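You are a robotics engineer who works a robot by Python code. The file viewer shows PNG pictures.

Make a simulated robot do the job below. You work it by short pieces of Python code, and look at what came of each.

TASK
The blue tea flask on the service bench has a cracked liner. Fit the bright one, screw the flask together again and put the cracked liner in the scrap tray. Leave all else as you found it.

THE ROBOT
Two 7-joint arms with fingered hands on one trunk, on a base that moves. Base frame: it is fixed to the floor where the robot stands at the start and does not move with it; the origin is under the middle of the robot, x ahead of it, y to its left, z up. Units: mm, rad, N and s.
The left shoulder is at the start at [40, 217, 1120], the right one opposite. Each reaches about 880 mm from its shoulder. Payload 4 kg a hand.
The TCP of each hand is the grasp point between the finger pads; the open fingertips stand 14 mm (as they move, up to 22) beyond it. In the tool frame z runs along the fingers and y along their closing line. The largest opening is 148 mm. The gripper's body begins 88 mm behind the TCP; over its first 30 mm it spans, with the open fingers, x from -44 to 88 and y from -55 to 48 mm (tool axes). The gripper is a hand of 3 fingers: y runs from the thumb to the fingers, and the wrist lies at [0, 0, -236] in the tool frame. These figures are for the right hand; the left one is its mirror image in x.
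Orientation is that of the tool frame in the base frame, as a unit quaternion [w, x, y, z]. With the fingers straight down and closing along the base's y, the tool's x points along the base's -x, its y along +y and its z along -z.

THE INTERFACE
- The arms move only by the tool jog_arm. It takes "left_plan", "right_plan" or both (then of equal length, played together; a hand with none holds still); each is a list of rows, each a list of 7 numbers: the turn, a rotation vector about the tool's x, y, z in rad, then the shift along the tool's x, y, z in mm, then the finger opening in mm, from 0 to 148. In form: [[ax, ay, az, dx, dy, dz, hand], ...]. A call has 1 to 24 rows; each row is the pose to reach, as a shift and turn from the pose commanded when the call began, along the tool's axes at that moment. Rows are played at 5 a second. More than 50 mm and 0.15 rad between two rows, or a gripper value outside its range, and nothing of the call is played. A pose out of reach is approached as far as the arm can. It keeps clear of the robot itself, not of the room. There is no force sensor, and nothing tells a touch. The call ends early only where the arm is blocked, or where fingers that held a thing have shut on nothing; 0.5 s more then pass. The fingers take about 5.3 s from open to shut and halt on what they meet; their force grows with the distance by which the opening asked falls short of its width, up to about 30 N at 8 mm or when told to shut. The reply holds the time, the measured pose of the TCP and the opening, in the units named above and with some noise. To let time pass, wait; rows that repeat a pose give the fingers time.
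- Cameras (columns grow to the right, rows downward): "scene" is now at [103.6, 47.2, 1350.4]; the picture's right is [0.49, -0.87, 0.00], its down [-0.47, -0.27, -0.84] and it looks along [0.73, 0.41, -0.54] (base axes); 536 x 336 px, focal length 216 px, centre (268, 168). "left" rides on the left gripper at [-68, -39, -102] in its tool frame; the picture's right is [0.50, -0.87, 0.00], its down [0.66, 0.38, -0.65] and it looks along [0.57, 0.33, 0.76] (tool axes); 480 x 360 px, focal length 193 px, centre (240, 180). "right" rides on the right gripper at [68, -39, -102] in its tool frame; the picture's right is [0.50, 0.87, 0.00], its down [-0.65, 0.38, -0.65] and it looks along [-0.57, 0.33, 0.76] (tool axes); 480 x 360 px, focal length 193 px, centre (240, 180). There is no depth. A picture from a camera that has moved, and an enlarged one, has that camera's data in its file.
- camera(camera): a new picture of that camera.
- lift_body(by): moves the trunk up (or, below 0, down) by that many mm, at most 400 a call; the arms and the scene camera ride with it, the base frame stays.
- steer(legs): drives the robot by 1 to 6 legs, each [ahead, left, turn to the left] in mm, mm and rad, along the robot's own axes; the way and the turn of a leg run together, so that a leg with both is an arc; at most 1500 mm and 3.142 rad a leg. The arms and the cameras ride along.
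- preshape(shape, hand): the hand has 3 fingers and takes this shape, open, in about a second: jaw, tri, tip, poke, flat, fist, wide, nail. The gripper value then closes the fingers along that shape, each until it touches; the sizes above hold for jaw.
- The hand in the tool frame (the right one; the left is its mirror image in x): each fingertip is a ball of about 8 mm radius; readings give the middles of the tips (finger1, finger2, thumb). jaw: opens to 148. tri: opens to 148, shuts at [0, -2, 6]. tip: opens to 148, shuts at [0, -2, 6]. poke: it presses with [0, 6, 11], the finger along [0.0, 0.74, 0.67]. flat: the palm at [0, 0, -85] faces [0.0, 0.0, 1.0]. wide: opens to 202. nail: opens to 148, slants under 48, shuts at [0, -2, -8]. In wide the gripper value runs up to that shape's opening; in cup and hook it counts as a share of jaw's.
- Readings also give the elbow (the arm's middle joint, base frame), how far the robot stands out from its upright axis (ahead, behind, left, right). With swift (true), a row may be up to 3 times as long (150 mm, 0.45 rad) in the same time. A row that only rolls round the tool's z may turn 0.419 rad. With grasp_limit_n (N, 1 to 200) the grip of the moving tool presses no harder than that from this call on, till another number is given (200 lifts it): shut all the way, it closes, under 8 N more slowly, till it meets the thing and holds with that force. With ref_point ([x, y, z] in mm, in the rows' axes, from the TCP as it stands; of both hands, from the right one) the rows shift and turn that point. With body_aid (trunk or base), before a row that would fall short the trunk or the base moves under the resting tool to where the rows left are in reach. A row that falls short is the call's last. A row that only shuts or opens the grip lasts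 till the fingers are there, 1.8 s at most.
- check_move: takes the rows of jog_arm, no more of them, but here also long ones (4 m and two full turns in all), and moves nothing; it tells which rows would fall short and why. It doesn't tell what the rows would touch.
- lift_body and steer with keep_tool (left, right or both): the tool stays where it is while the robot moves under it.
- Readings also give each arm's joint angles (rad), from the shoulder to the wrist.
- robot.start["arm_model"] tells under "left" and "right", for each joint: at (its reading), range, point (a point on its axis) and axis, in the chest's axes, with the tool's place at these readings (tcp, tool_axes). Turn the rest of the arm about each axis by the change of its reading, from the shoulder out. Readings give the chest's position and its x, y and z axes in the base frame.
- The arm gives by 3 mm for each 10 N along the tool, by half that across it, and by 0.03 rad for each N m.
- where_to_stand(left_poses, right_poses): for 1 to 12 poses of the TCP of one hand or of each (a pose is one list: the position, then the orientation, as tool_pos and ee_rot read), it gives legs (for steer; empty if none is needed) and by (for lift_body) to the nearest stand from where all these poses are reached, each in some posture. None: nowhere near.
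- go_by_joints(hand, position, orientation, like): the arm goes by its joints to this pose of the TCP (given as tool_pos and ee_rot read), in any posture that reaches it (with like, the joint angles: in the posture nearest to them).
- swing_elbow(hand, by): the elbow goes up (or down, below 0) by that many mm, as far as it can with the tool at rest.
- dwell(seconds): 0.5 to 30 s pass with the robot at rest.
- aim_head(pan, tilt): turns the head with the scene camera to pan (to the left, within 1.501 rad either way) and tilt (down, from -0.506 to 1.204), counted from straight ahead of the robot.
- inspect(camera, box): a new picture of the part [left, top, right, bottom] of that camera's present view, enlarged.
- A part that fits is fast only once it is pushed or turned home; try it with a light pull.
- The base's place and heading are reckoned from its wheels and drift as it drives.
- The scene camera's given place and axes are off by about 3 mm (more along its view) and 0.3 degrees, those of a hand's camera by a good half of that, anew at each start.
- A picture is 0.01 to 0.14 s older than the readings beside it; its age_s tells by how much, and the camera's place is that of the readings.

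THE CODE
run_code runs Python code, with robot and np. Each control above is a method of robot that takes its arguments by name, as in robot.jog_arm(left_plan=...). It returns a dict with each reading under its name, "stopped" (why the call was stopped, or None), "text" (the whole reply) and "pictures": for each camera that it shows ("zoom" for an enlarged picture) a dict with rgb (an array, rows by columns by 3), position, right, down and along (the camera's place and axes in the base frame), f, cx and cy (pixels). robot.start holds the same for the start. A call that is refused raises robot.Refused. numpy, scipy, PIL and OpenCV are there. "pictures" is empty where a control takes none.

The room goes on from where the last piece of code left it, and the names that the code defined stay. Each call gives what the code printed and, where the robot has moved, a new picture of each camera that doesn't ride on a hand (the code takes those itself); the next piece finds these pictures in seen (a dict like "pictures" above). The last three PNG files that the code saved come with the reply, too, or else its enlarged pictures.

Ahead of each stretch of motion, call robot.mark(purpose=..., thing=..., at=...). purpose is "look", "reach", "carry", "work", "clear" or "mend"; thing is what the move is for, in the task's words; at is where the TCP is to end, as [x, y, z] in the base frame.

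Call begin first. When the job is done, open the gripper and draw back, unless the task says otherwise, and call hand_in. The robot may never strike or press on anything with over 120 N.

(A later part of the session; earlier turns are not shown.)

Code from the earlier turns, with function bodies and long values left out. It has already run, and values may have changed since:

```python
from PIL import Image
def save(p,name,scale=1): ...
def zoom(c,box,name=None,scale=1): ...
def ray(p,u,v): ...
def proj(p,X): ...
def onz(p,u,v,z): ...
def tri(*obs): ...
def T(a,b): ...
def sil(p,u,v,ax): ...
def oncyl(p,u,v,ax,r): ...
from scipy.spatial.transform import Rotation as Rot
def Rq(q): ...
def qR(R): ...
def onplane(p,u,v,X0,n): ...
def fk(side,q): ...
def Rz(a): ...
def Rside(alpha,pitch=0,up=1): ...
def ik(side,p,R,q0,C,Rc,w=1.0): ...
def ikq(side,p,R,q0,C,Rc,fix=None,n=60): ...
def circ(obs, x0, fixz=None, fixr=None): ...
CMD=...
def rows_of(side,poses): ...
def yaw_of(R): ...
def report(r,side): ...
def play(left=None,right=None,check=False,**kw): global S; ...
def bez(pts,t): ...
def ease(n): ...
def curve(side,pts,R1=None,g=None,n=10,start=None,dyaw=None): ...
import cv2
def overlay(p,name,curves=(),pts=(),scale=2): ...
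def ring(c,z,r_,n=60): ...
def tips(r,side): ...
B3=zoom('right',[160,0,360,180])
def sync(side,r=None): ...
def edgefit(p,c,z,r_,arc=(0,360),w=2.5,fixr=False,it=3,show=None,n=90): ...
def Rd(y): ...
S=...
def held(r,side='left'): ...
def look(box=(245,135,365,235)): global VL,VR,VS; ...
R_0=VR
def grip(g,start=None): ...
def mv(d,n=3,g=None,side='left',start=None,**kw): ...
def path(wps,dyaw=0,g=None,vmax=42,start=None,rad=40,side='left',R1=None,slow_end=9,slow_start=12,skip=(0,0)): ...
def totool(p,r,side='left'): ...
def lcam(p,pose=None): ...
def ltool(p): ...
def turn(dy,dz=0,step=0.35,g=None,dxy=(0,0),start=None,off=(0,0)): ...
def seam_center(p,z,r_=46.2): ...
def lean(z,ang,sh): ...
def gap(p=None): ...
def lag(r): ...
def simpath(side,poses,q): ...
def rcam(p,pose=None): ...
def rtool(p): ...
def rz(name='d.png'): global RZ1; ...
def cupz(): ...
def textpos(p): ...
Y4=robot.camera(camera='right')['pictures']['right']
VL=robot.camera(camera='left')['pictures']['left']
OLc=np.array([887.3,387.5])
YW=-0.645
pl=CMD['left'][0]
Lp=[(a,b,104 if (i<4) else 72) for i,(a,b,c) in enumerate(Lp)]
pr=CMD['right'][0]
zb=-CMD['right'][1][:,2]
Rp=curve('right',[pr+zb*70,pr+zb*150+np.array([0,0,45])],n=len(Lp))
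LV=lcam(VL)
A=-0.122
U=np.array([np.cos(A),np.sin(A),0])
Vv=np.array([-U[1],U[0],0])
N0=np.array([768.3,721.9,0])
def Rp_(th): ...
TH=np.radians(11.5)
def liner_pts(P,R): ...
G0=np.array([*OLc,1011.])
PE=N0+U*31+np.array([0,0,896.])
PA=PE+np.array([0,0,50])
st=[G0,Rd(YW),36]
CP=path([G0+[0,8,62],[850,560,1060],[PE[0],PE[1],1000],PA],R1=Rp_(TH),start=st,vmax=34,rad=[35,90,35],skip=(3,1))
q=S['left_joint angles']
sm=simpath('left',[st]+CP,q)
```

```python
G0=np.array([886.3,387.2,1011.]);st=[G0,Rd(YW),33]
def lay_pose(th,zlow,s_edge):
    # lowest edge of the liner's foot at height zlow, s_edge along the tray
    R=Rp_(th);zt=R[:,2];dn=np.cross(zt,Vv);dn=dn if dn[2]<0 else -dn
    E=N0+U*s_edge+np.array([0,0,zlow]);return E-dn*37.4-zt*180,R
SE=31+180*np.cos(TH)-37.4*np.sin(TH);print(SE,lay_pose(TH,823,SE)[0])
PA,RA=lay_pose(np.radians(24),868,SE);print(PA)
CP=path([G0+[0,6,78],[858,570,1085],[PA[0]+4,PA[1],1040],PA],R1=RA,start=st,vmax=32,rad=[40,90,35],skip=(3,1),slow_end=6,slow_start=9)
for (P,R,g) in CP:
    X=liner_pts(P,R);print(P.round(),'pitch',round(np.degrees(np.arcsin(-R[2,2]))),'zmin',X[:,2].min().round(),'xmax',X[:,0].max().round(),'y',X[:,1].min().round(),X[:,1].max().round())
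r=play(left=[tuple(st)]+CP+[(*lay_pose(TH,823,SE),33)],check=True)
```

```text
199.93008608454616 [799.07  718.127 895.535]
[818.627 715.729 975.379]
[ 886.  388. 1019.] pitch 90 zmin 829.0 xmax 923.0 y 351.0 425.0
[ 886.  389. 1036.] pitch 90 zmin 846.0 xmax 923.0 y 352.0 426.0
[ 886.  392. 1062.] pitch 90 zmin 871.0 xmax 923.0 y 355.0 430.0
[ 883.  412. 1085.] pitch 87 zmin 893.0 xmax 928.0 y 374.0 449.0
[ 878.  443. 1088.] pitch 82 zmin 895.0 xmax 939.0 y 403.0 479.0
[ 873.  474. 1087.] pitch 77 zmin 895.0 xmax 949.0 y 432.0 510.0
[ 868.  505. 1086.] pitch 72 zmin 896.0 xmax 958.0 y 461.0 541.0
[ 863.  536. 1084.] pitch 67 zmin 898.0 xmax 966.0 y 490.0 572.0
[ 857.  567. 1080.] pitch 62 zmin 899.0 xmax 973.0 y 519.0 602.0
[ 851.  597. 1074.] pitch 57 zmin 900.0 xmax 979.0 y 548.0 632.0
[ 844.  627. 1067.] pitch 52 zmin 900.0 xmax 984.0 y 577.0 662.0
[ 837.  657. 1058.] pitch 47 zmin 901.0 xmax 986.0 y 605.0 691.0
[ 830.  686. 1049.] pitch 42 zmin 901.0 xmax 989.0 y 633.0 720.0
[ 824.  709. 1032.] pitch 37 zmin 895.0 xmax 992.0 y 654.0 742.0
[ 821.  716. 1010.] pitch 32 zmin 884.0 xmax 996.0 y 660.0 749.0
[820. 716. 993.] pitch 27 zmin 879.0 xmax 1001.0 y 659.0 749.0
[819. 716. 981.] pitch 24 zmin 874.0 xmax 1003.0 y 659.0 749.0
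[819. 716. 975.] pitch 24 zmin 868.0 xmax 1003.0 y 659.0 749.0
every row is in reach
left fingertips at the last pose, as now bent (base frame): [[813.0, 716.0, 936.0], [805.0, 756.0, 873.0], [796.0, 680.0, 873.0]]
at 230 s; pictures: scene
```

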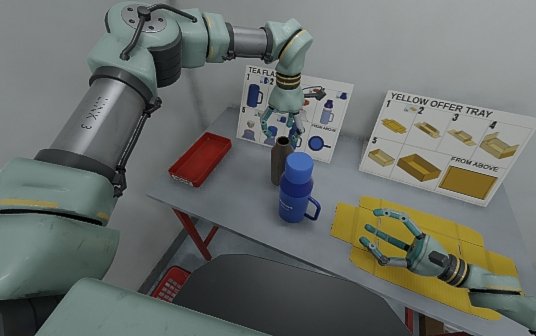

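```python
robot.mark(purpose='reach',thing='cracked liner',at=G0.tolist())
D=curve('left',[G0],g=64,n=4)
r=play(left=D+[(G0,Rd(YW),33)],grasp_limit_n=20)
look()
```

```text
left t 232.4 stop None p [ 886.4  388.8 1011.5] dp [0.1 1.6 0.5] drot [0.004 0.005 0.004] open 41.8 
   tips r [27.6 27.7 26.8] z [4.7 5.1 4.6] q [1.785, 0.26, -2.007, 1.22, -1.688, 1.548, -1.845]
at 232 s; pictures: scene, a.png, b.png, c.png
```

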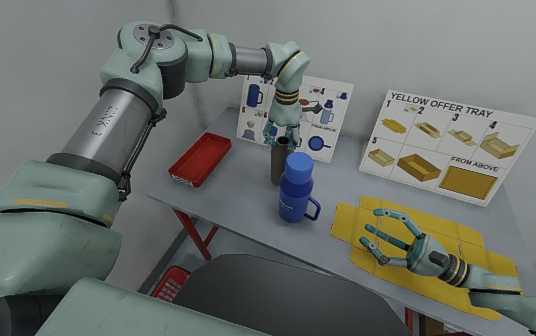

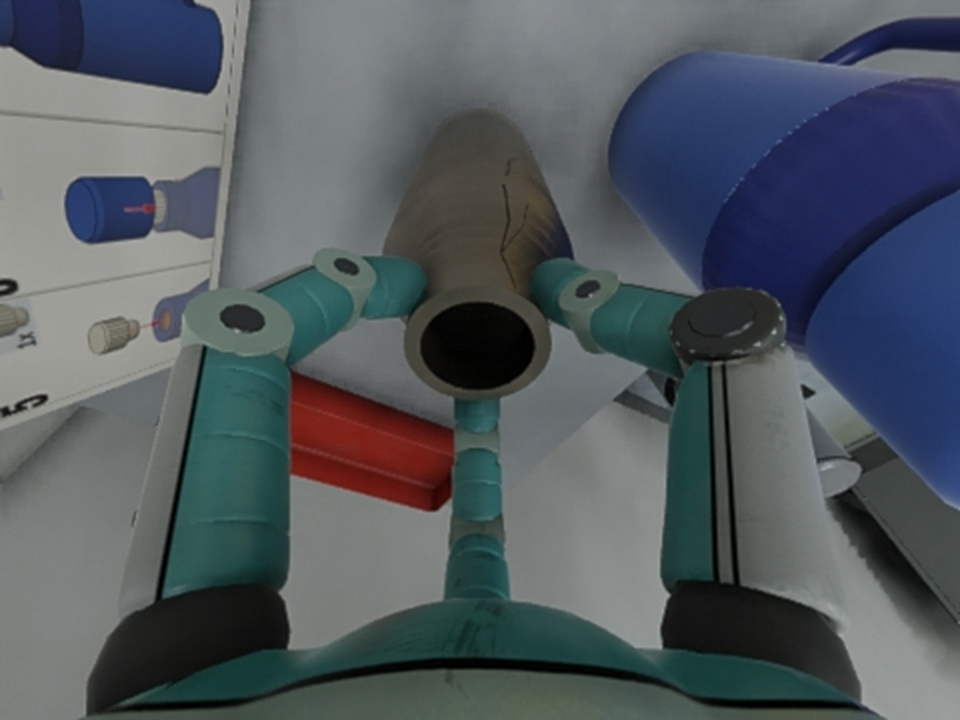

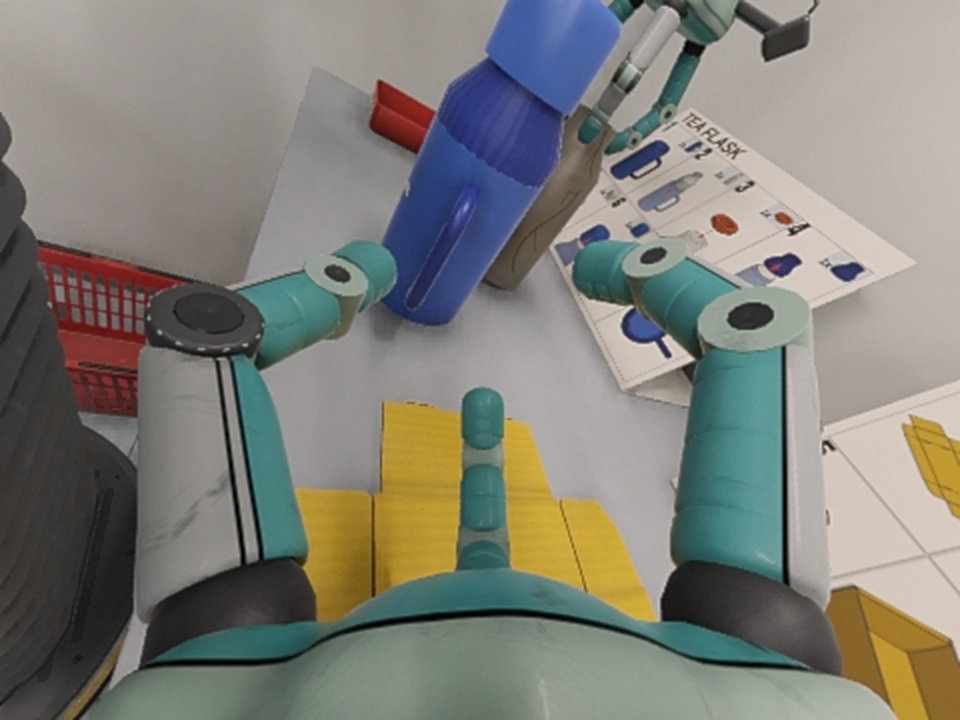

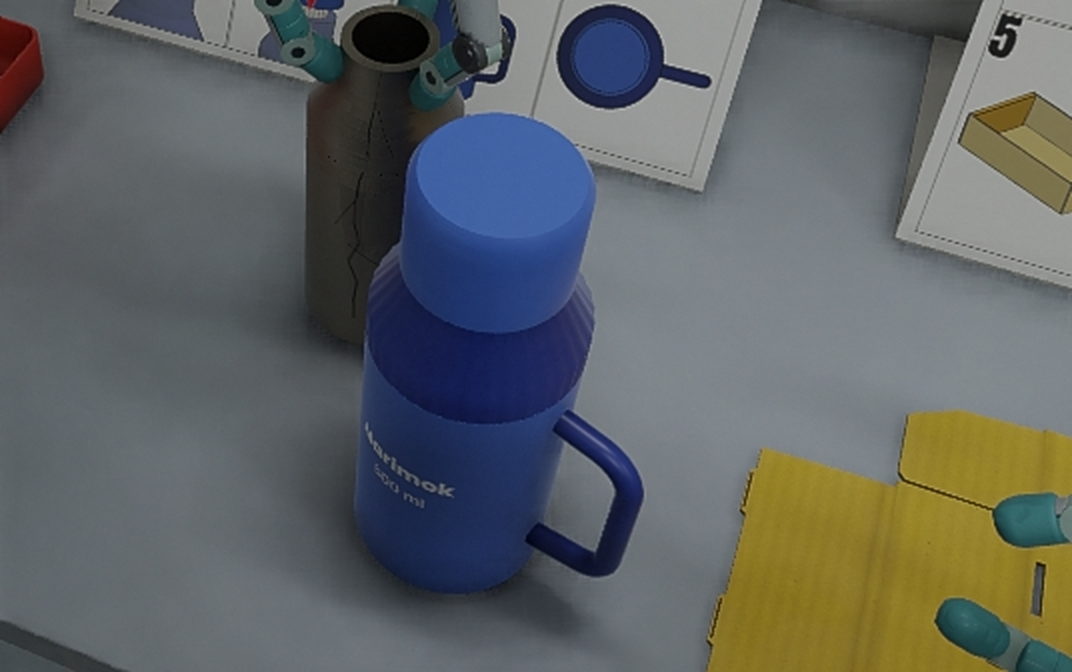

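```python
VG=VL
PA,RA=lay_pose(np.radians(40),876,SE-12);print(PA)
CP=path([G0+[0,6,72],[866,580,1076],[PA[0]+2,PA[1],1050],PA],R1=RA,vmax=32,rad=[40,90,35],skip=(4,1),slow_end=6,slow_start=9)
for (P,R,g) in CP:
    X=liner_pts(P,R);print(P.round(),'pitch',round(np.degrees(np.arcsin(-R[2,2]))),'zmin',X[:,2].min().round(),'xmax',X[:,0].max().round(),'y',X[:,1].min().round(),X[:,1].max().round())
    assert X[:,0].max()<1025 and (X[:,1].max()<600 or X[:,2].min()>872)
c=play(left=CP,check=True)
if 'every row is in reach' in c['text']:
    robot.mark(purpose='carry',thing='cracked liner',at=[799,718,896])
    r=play(left=CP)
    look((135,105,255,205))
    P,R,_=CMD['left']
    overlay(lcam(VL),'a.png',curves=[liner_pts(P,R)]);overlay(VS,'c.png',curves=[liner_pts(P,R)])
    print(S['left_elbow'])
```

```text
[ 841.832  712.884 1020.352]
[ 886.  388. 1019.] pitch 90 zmin 828.0 xmax 923.0 y 351.0 425.0
[ 886.  389. 1035.] pitch 90 zmin 844.0 xmax 923.0 y 352.0 426.0
[ 886.  393. 1058.] pitch 90 zmin 868.0 xmax 923.0 y 356.0 430.0
[ 884.  413. 1079.] pitch 90 zmin 889.0 xmax 921.0 y 376.0 451.0
[ 881.  443. 1081.] pitch 88 zmin 890.0 xmax 925.0 y 405.0 480.0
[ 878.  474. 1080.] pitch 83 zmin 888.0 xmax 936.0 y 434.0 510.0
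[ 874.  504. 1079.] pitch 79 zmin 887.0 xmax 946.0 y 462.0 540.0
[ 871.  534. 1077.] pitch 74 zmin 886.0 xmax 955.0 y 491.0 570.0
[ 867.  564. 1075.] pitch 70 zmin 887.0 xmax 964.0 y 519.0 600.0
[ 863.  594. 1071.] pitch 65 zmin 887.0 xmax 972.0 y 548.0 629.0
[ 859.  624. 1067.] pitch 60 zmin 888.0 xmax 979.0 y 576.0 659.0
[ 854.  653. 1062.] pitch 56 zmin 889.0 xmax 985.0 y 604.0 688.0
[ 849.  680. 1057.] pitch 51 zmin 891.0 xmax 990.0 y 629.0 714.0
[ 846.  699. 1049.] pitch 47 zmin 891.0 xmax 995.0 y 647.0 734.0
[ 843.  710. 1036.] pitch 42 zmin 888.0 xmax 1002.0 y 656.0 744.0
[ 842.  713. 1026.] pitch 40 zmin 882.0 xmax 1005.0 y 659.0 746.0
[ 842.  713. 1020.] pitch 40 zmin 876.0 xmax 1004.0 y 659.0 747.0
every row is in reach
left fingertips at the last pose, as now bent (base frame): [[863.0, 710.0, 1038.0], [840.0, 737.0, 1007.0], [834.0, 690.0, 1007.0]]
left t 237.0 stop None p [ 842.7  712.4 1019.1] dp [ 0.9 -0.5 -1.3] drot [ 0.    -0.     0.003] open 41.9 
   tips r [26.9 27.7 26.8] z [4.4 5.1 4.6] q [1.719, 1.365, -2.011, 1.93, -2.438, 0.628, -1.429]
[414.4, 840.5, 1253.3]
at 237 s; pictures: scene, b.png, a.png, c.png
```

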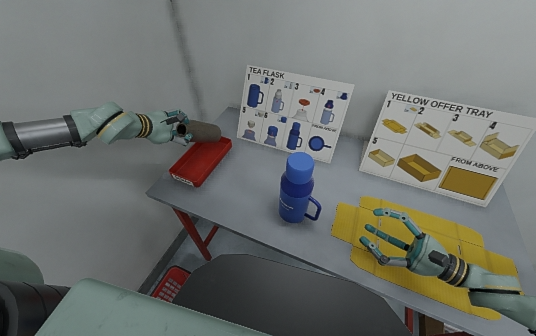

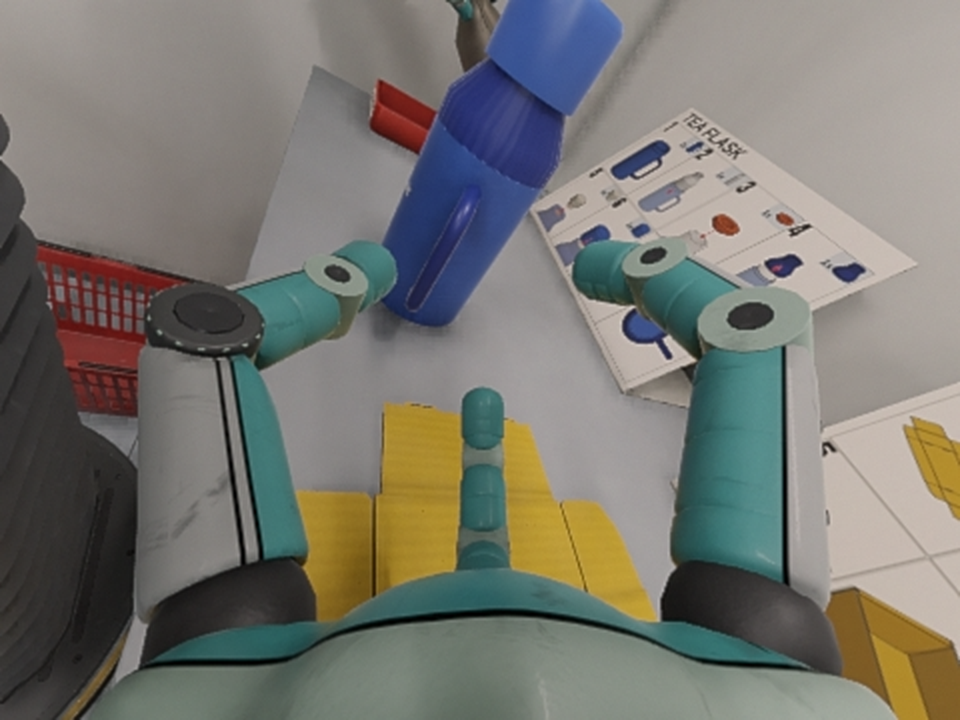

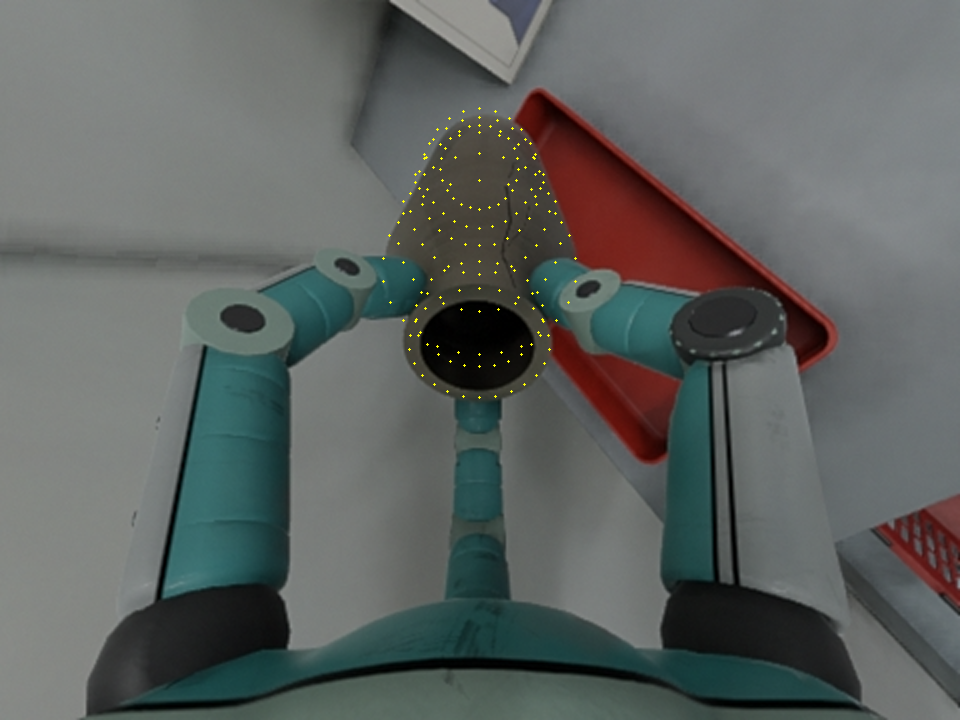

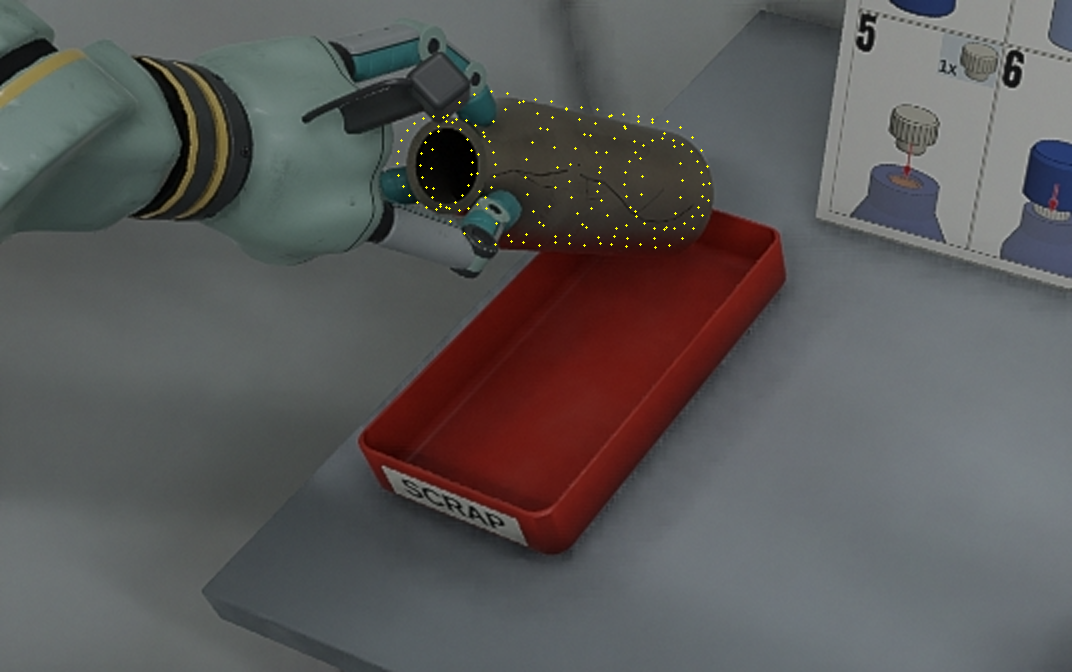

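```python
LV=lcam(VL)
def st_(X): return np.array([(X-N0)@U,(X-N0)@Vv]).round(1)
for z in (856,860,864):
    print(z,'L right',[st_(onz(LV,u/2,v/2,z)) for u,v in [(570,110),(680,198),(800,296)]],'S right',[st_(onz(VS,u/2,v/2,z)) for u,v in [(575,487),(660,381),(760,260)]])
    print('   L near',[st_(onz(LV,u/2,v/2,z)) for u,v in [(815,362),(664,457)]],'S near',[st_(onz(VS,u/2,v/2,z)) for u,v in [(380,455),(520,511)]],'L left',[st_(onz(LV,u/2,v/2,z)) for u,v in [(560,363),(625,447)]],'L far',st_(onz(LV,521/2,108/2,z)))
TH=np.radians(11.0)
n=12;E=ease(n);LD=[]
for e in E:
    th=np.radians(40)+(TH-np.radians(40))*e
    zl=876+(826-876)*(1-(1-e)**1.15)
    P,R=lay_pose(th,zl,SE-12+12*e);LD.append((P,R,33))
    X=liner_pts(P,R);low=X[X[:,2]<872]
    print(P.round(1),round(np.degrees(th),1),round(zl,1),((low-N0)@U).max().round() if len(low) else None)
c=play(left=LD,check=True)
```

```text
856 L right [array([212.3, -58.9]), array([111.2, -58.3]), array([ 28.3, -57.2])] S right [array([ 29.6, -59.4]), array([112.8, -58.2]), array([222.9, -58.2])]
   L near [array([ -0.9, -39.1]), array([ 1.2, 58.4])] S near [array([ 5.6, 50.2]), array([  4.6, -42.5])] L left [array([95.2, 72. ]), array([20.1, 75.7])] L far [251.5 -40.9]
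860 L right [array([209.3, -59. ]), array([109.9, -58.4]), array([ 28.2, -57.3])] S right [array([ 27.3, -62.2]), array([109.9, -60.9]), array([219.3, -61. ])]
   L near [array([ -0.5, -39.5]), array([ 1.5, 56.5])] S near [array([ 3.5, 46.7]), array([  2.5, -45.4])] L left [array([94. , 69.9]), array([20.1, 73.5])] L far [247.9 -41.3]
864 L right [array([206.3, -59.1]), array([108.5, -58.5]), array([ 28.2, -57.4])] S right [array([ 25. , -64.9]), array([107.1, -63.7]), array([215.7, -63.7])]
   L near [array([ -0.1, -39.9]), array([ 1.9, 54.6])] S near [array([ 1.4, 43.2]), array([  0.3, -48.3])] L left [array([92.9, 67.8]), array([20.2, 71.3])] L far [244.4 -41.7]
[ 839.5  713.2 1015.9] 38.9 873.8 None
[ 835.   713.7 1006.9] 36.7 869.4 204.0
[829.7 714.4 995.4] 33.9 864.0 207.0
[824.6 715.  983.7] 31.1 858.8 210.0
[819.9 715.6 971.8] 28.3 853.6 213.0
[815.5 716.1 959.8] 25.5 848.5 217.0
[811.5 716.6 947.6] 22.7 843.6 217.0
[807.8 717.1 935.4] 19.9 838.9 219.0
[804.4 717.5 923.1] 17.1 834.4 218.0
[801.5 717.8 911. ] 14.3 830.2 220.0
[799.4 718.1 901.5] 12.1 827.2 219.0
[798.4 718.2 897.1] 11.0 826.0 219.0
every row is in reach
left fingertips at the last pose, as now bent (base frame): [[808.0, 716.0, 923.0], [804.0, 742.0, 883.0], [798.0, 695.0, 883.0]]
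at 237 s; pictures: scene
```

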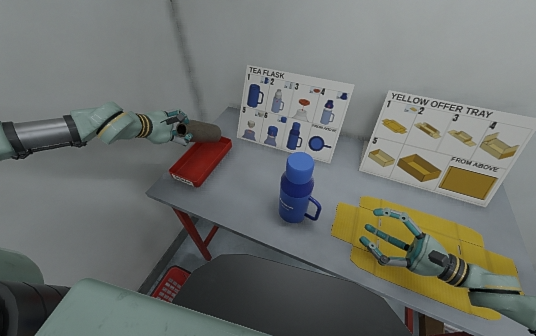

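```python
N0=N0+U*3+Vv*5
TH=np.radians(9.5);SE=31+180*np.cos(TH)-37.4*np.sin(TH)
LD=[];P0,R0_,_=CMD['left'];off=P0-lay_pose(np.radians(40),876,SE-12)[0]
for e in ease(12):
    th=np.radians(40)+(TH-np.radians(40))*e
    zl=876+(826-876)*e
    P,R=lay_pose(th,zl,SE-12+12*e);LD.append((P+off*(1-e)**2,R,33))
c=play(left=LD,check=True)
if 'every row is in reach' in c['text']:
    robot.mark(purpose='carry',thing='cracked liner',at=LD[-1][0].round(1).tolist())
    r=play(left=LD)
    look((150,120,250,200))
    P,R,_=CMD['left']
    overlay(lcam(VL),'a.png',curves=[liner_pts(P,R)])
    ZR=zoom('right',(150,10,250,85),'b.png',2)
    print(S['left_elbow'])
```

```text
every row is in reach
left fingertips at the last pose, as now bent (base frame): [[812.0, 721.0, 919.0], [808.0, 746.0, 878.0], [803.0, 699.0, 879.0]]
left t 242.5 stop None p [802.6 724.  893.7] dp [-0.1  1.3  1.1] drot [ 0.002 -0.001 -0.002] open 41.5 
   tips r [26.9 27.7 26.8] z [4.4 5.1 4.6] q [-0.183, 0.887, -0.141, 1.67, -2.229, -0.073, -2.128]
[301.6, 763.8, 1014.7]
at 242 s; pictures: scene, c.png, a.png, b.png
```

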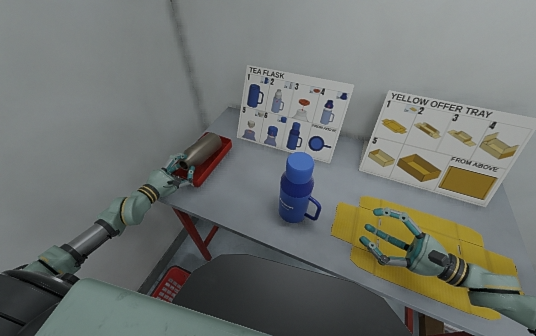

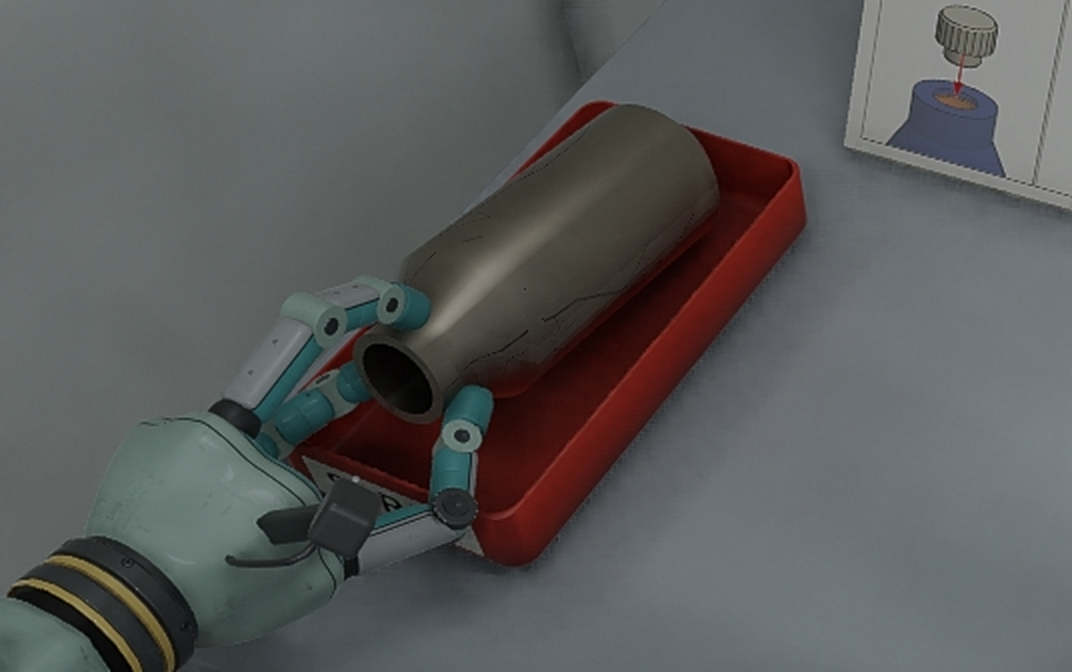

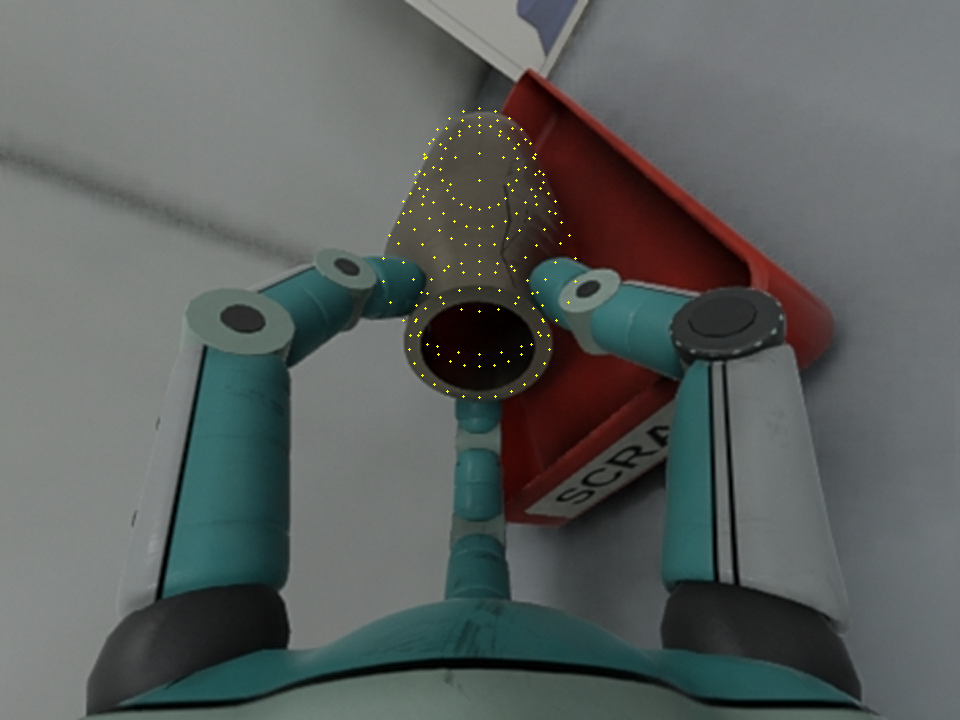

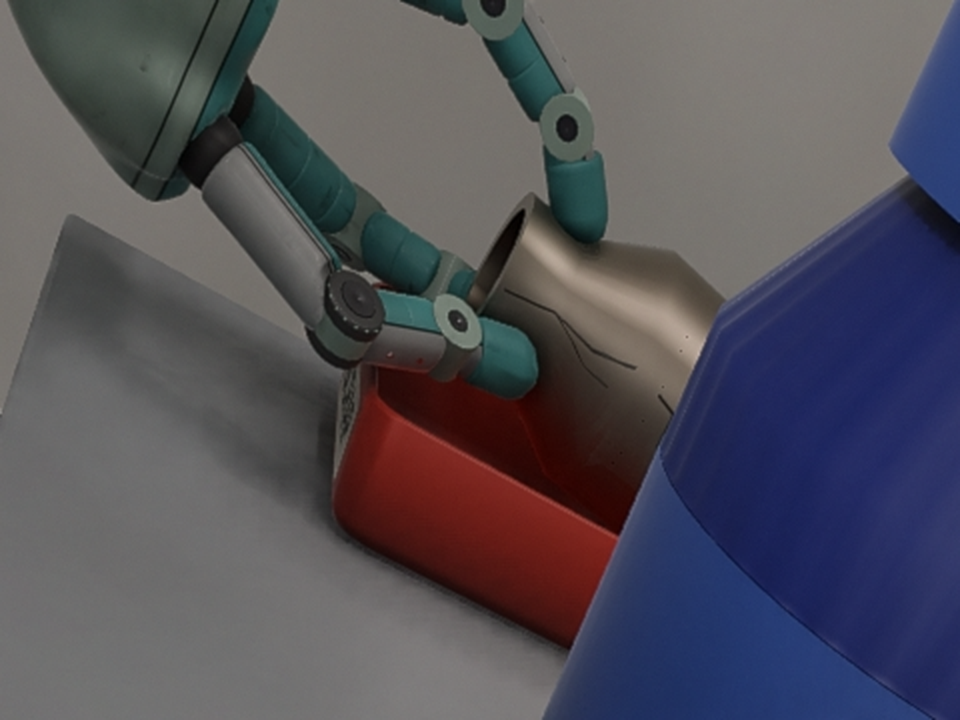

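```python
P,R,_=CMD['left']
robot.mark(purpose='clear',thing='cracked liner',at=(P+[0,0,-4]).round(1).tolist())
rel=[(P+np.array([0,0,dz]),R,g) for dz,g in [(-1.5,38),(-2.5,42),(-3,45),(-3.4,48),(-3.7,51),(-4,54),(-4,58)]]
r=play(left=rel)
look((150,120,250,200))
ZR=zoom('right',(150,10,250,85),'b.png',2)
```

```text
left t 244.7 stop None p [803.1 723.3 890. ] dp [0.4 0.6 1.4] drot [ 0.005  0.    -0.001] open 53.6 
   tips r [28.9 30.9 32.2] z [4.3 4.2 5. ] q [-0.175, 0.88, -0.152, 1.66, -2.231, -0.077, -2.129]
at 245 s; pictures: scene, a.png, c.png, b.png
```

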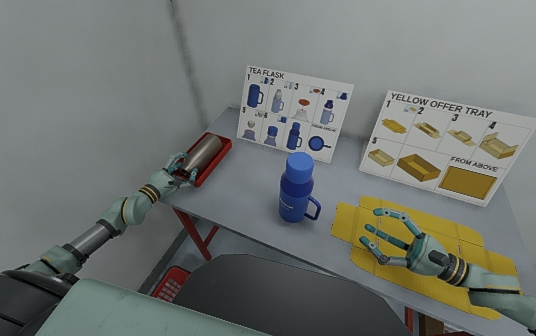

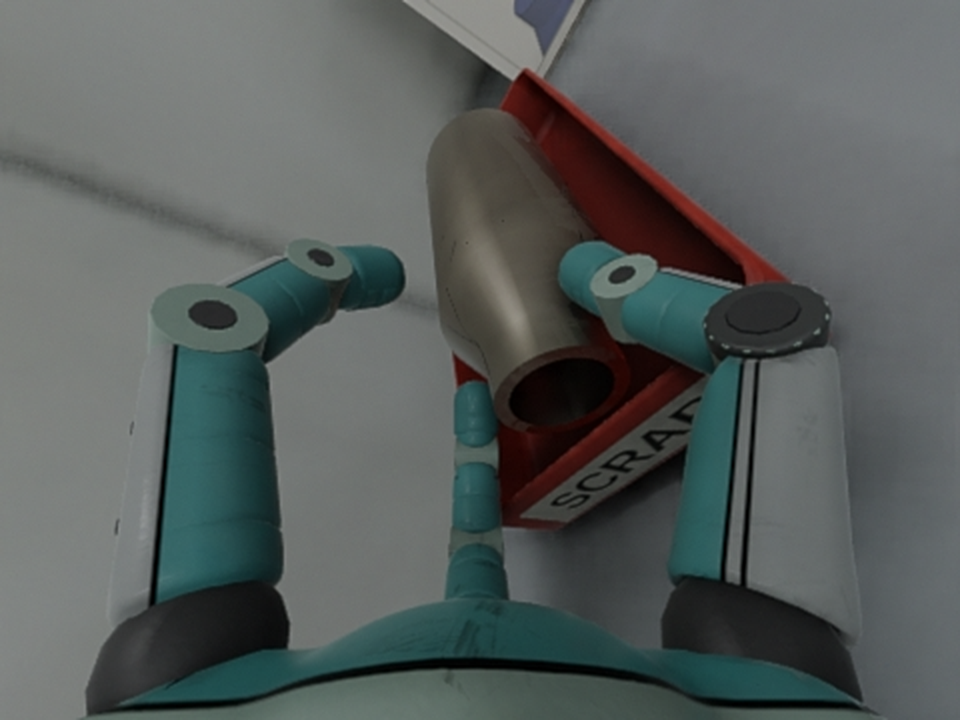

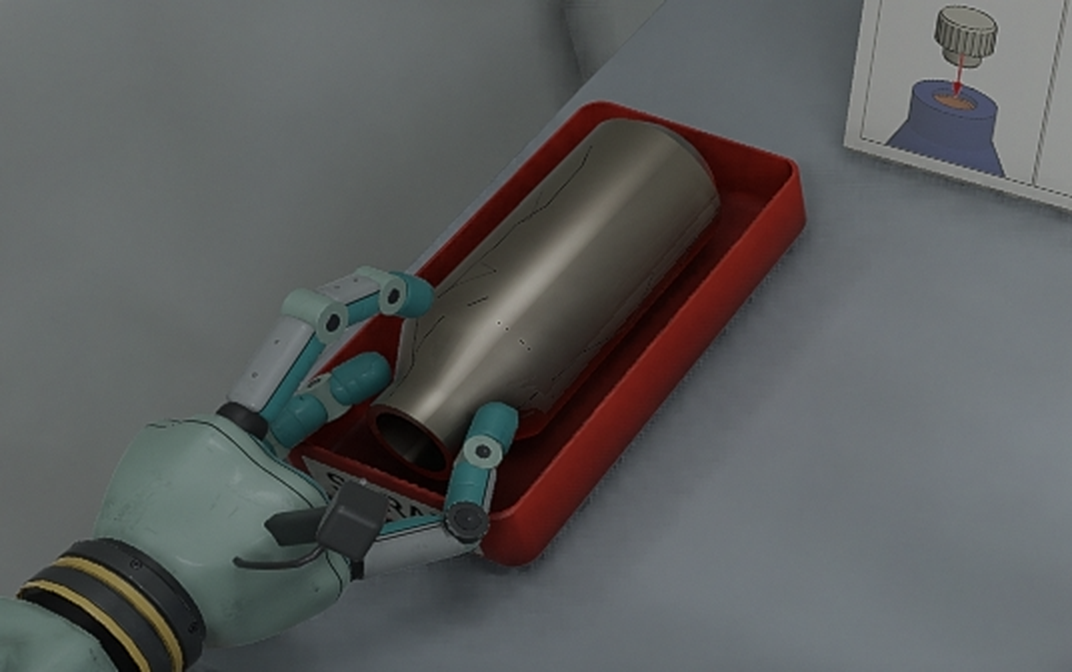

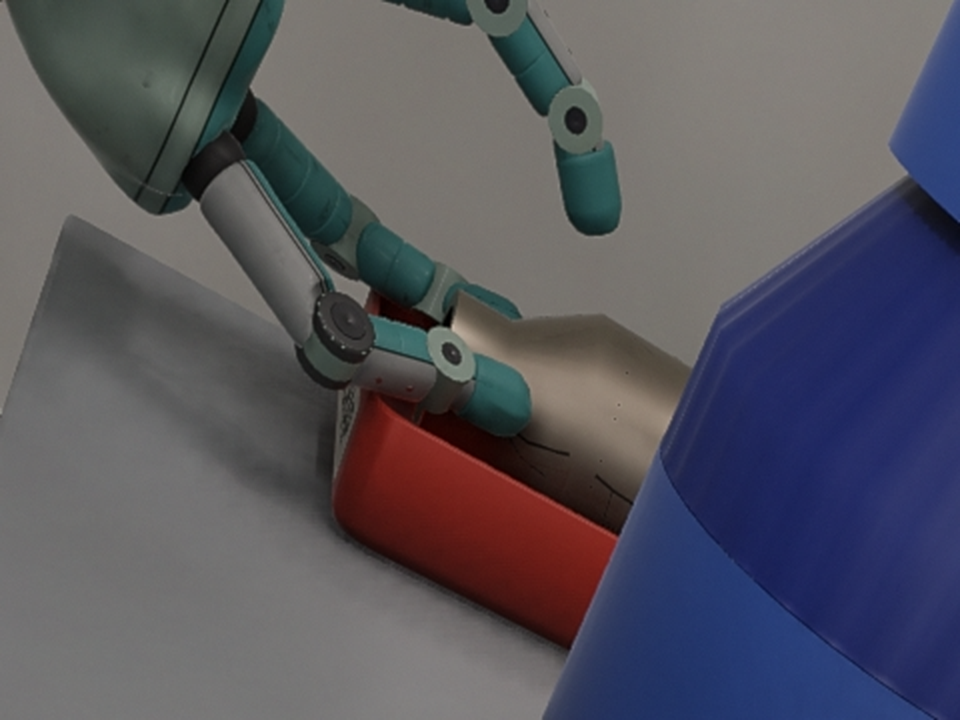

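```python
C=np.array(S['chest position']);Rc=np.array(S['chest axes']).T
q0=np.array(S['left_joint angles']);a0,b0,_=fk('left',q0)
P,R,_=CMD['left']
UP=curve('left',[P+[-4,0,55],P+[-50,5,120]],g=58,n=7)
q=q0.copy();out=[]
for i,(p_,_,g) in enumerate(UP):
    tgt=a0+Rc.T@(p_-P)
    for it in range(20):
        a,b,_=fk('left',q);J=np.array([(fk('left',q+1e-4*np.eye(7)[k])[0]-a)/1e-4 for k in range(4)]).T
        q[:4]+=np.linalg.pinv(J)@(tgt-a)
    a,b,_=fk('left',q);Rn=Rc@b@b0.T@Rc.T@R
    Rn=Rot.from_matrix(Rn).as_matrix()
    out.append((p_,Rn,58 if i<2 else 84));print(p_.round(),Rn[:,2].round(2),q.round(2))
c=play(left=out,check=True)
if 'every row is in reach' in c['text']:
    robot.mark(purpose='clear',thing='cracked liner',at=out[-1][0].round(1).tolist())
    r=play(left=out)
    ZT2=zoom('scene',(155,120,245,195),'a.png',2)
    ZF=zoom('right',(170,0,350,170),'b.png',2)
    ZC=zoom('scene',(225,55,385,230),'c.png',2)
```

```text
[802. 723. 898.] [ 0.98 -0.13 -0.15] [-0.19  0.89 -0.14  1.68 -2.23 -0.08 -2.13]
[798. 723. 917.] [ 0.98 -0.14 -0.14] [-0.22  0.92 -0.11  1.72 -2.23 -0.08 -2.13]
[790. 724. 941.] [ 0.98 -0.16 -0.12] [-0.27  0.97 -0.05  1.78 -2.23 -0.08 -2.13]
[780. 725. 963.] [ 0.98 -0.18 -0.11] [-0.34  1.01  0.01  1.84 -2.23 -0.08 -2.13]
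[769. 726. 984.] [ 0.98 -0.19 -0.1 ] [-0.42  1.03  0.1   1.9  -2.23 -0.08 -2.13]
[ 758.  727. 1001.] [ 0.98 -0.19 -0.08] [-0.5   1.03  0.18  1.94 -2.23 -0.08 -2.13]
[ 753.  728. 1009.] [ 0.98 -0.19 -0.06] [-0.53  1.02  0.23  1.97 -2.23 -0.08 -2.13]
every row is in reach
left fingertips at the last pose, as now bent (base frame): [[757.0, 722.0, 1037.0], [761.0, 755.0, 998.0], [752.0, 702.0, 988.0]]
left t 246.8 stop None p [ 752.7  728.4 1010.4] dp [0.  0.7 1.8] drot [-0.     0.002  0.001] open 83.6 
   tips r [49.9 49.8 49.9] z [6.5 6.1 6.3] q [-0.529, 1.021, 0.232, 1.972, -2.217, -0.068, -2.145]
at 247 s; pictures: scene, a.png, b.png, c.png
```

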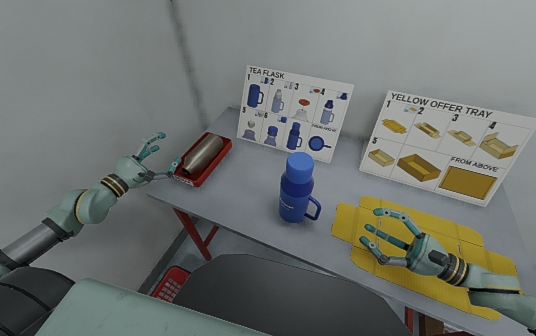

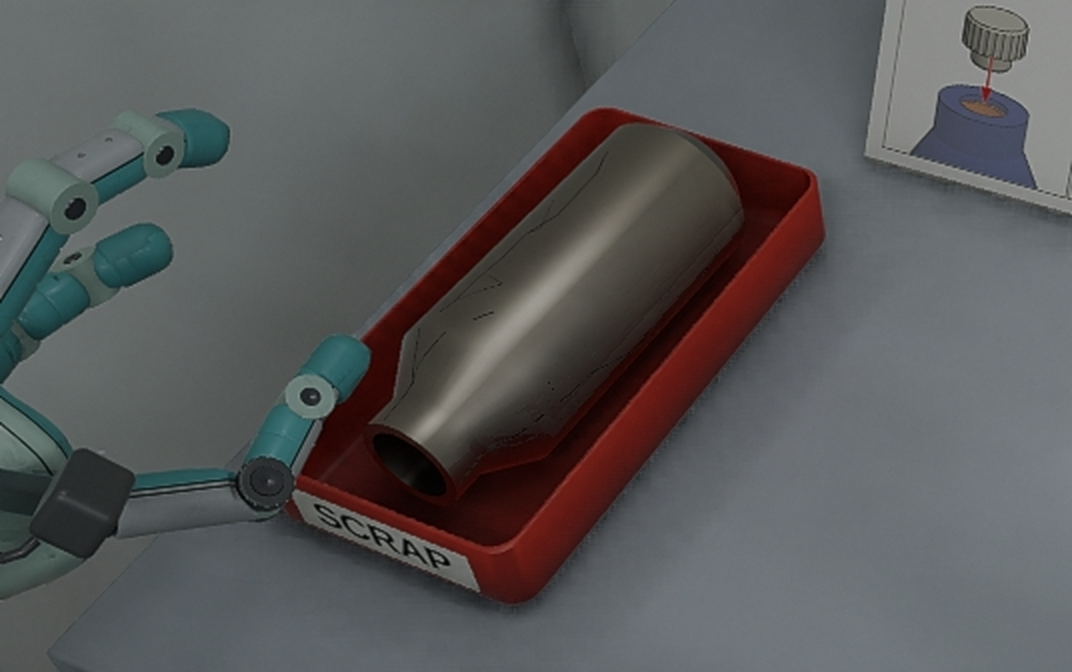

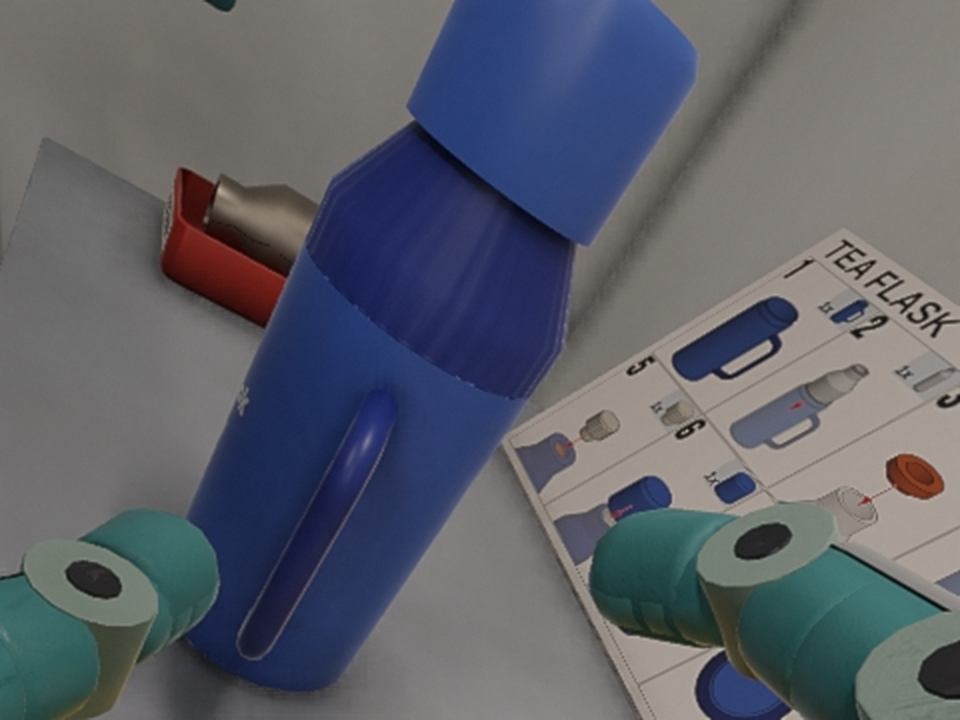

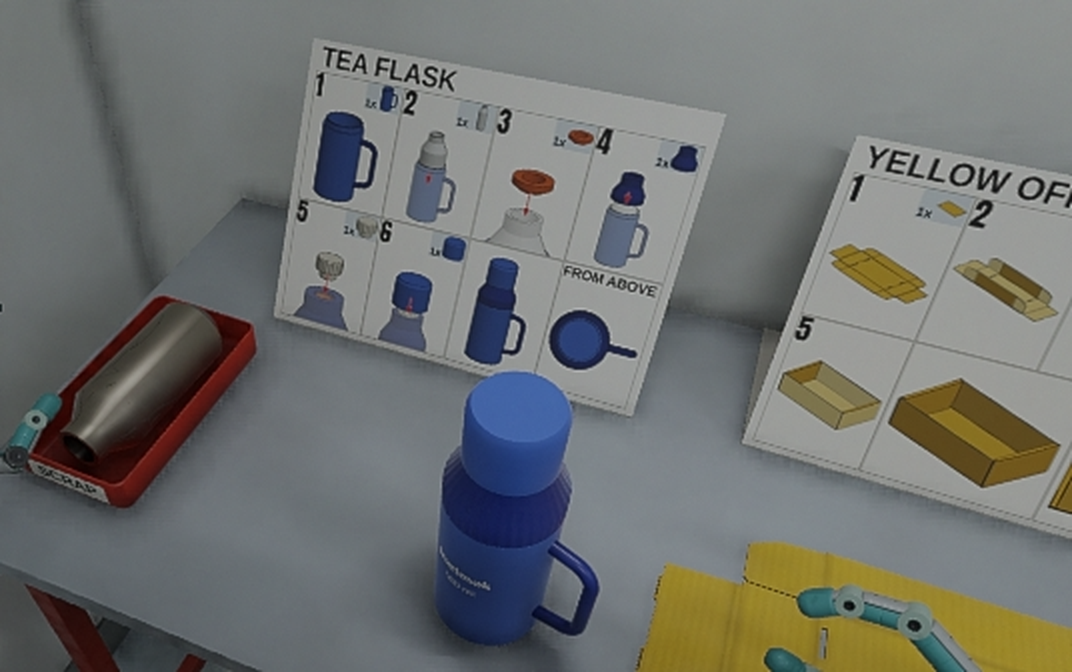

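```python
Z=ZF
ax=np.array([771.5,318.7])
for nm,(u,v) in dict(seamL=(306,247),seamR=(527,398),cupL=(408,106),cupR=(588,245),topR=(697,52)).items(): print(nm,sil(Z,u/2,v/2,ax))
print('cup top',circ([(ZC,[(470,405),(520,373),(570,410),(520,441)],2)],[771,319,1068,30],fixz=1068))
```

```text
seamL (46.3, 967.8)
seamR (-44.1, 968.8)
cupL (35.7, 1016.4)
cupR (-32.8, 1016.3)
topR (-29.1, 1068.4)
cup top (array([ 770.3,  318.5, 1068. ,   31.1]), 0.99)
at 247 s; pictures: none, as the robot has not moved
```

```python
def unwarp(p,ax,z0=940,z1=1080,hw=60,k=5):
    o=np.array(p['position']);d=np.r_[np.array(ax)-o[:2],0];d/=np.linalg.norm(d);n=np.array([d[1],-d[0],0])
    s=np.arange(-hw,hw,1/k);z=np.arange(z1,z0,-1/k);Sg,Zg=np.meshgrid(s,z)
    X=np.r_[ax,0]+Sg.reshape(-1,1)*n+Zg.reshape(-1,1)*np.array([0,0,1.])
    uv=(proj(p,X)-0.5).astype(np.float32)
    im=cv2.remap(np.asarray(p['rgb']).astype(np.uint8),uv[:,0].reshape(Sg.shape),uv[:,1].reshape(Sg.shape),cv2.INTER_CUBIC)
    for zz in range(z0+10,z1,10):
        y=int((z1-zz)*k);cv2.line(im,(0,y),(25,y),(255,255,0),1);cv2.putText(im,str(zz),(27,y+4),0,.4,(255,255,0),1)
    return im
Image.fromarray(np.hstack([unwarp(B3,[765,341]),unwarp(ZF,[771,319])])).save('a.png')
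Image.fromarray(np.hstack([unwarp(R_0,[765,341]),unwarp(Y4,[771,319])])).save('b.png')
```

```text
at 247 s; pictures: a.png, b.png
```

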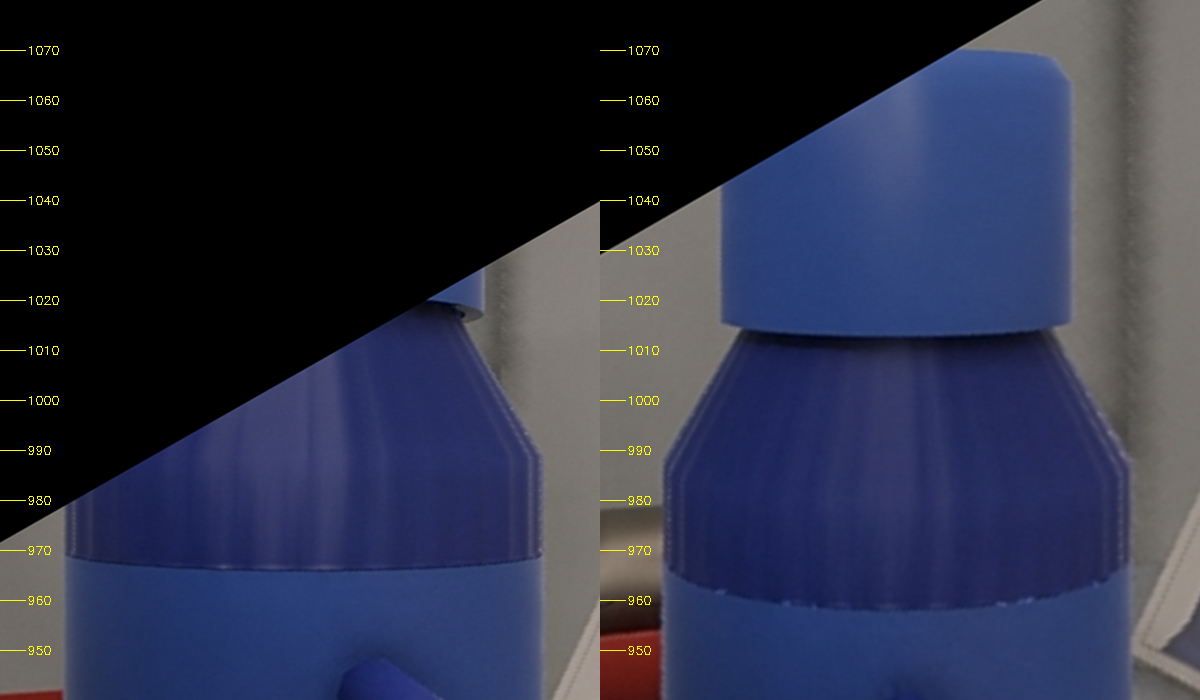

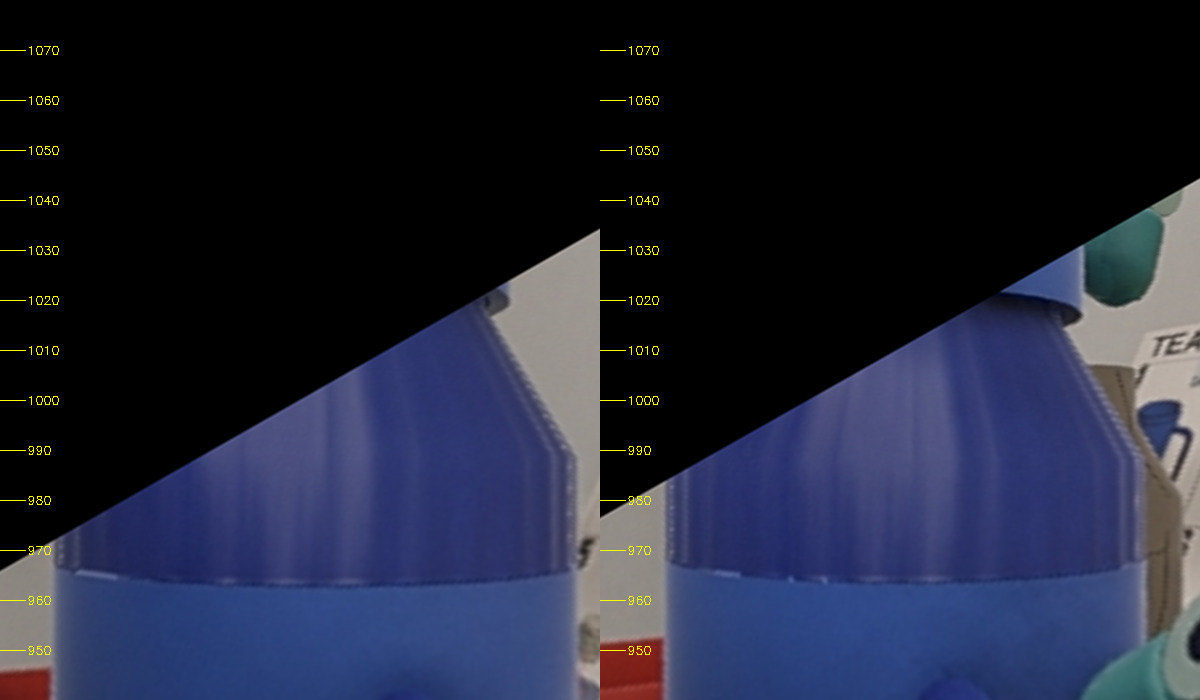

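Request:
hand_in()

```text
Handed in.
```

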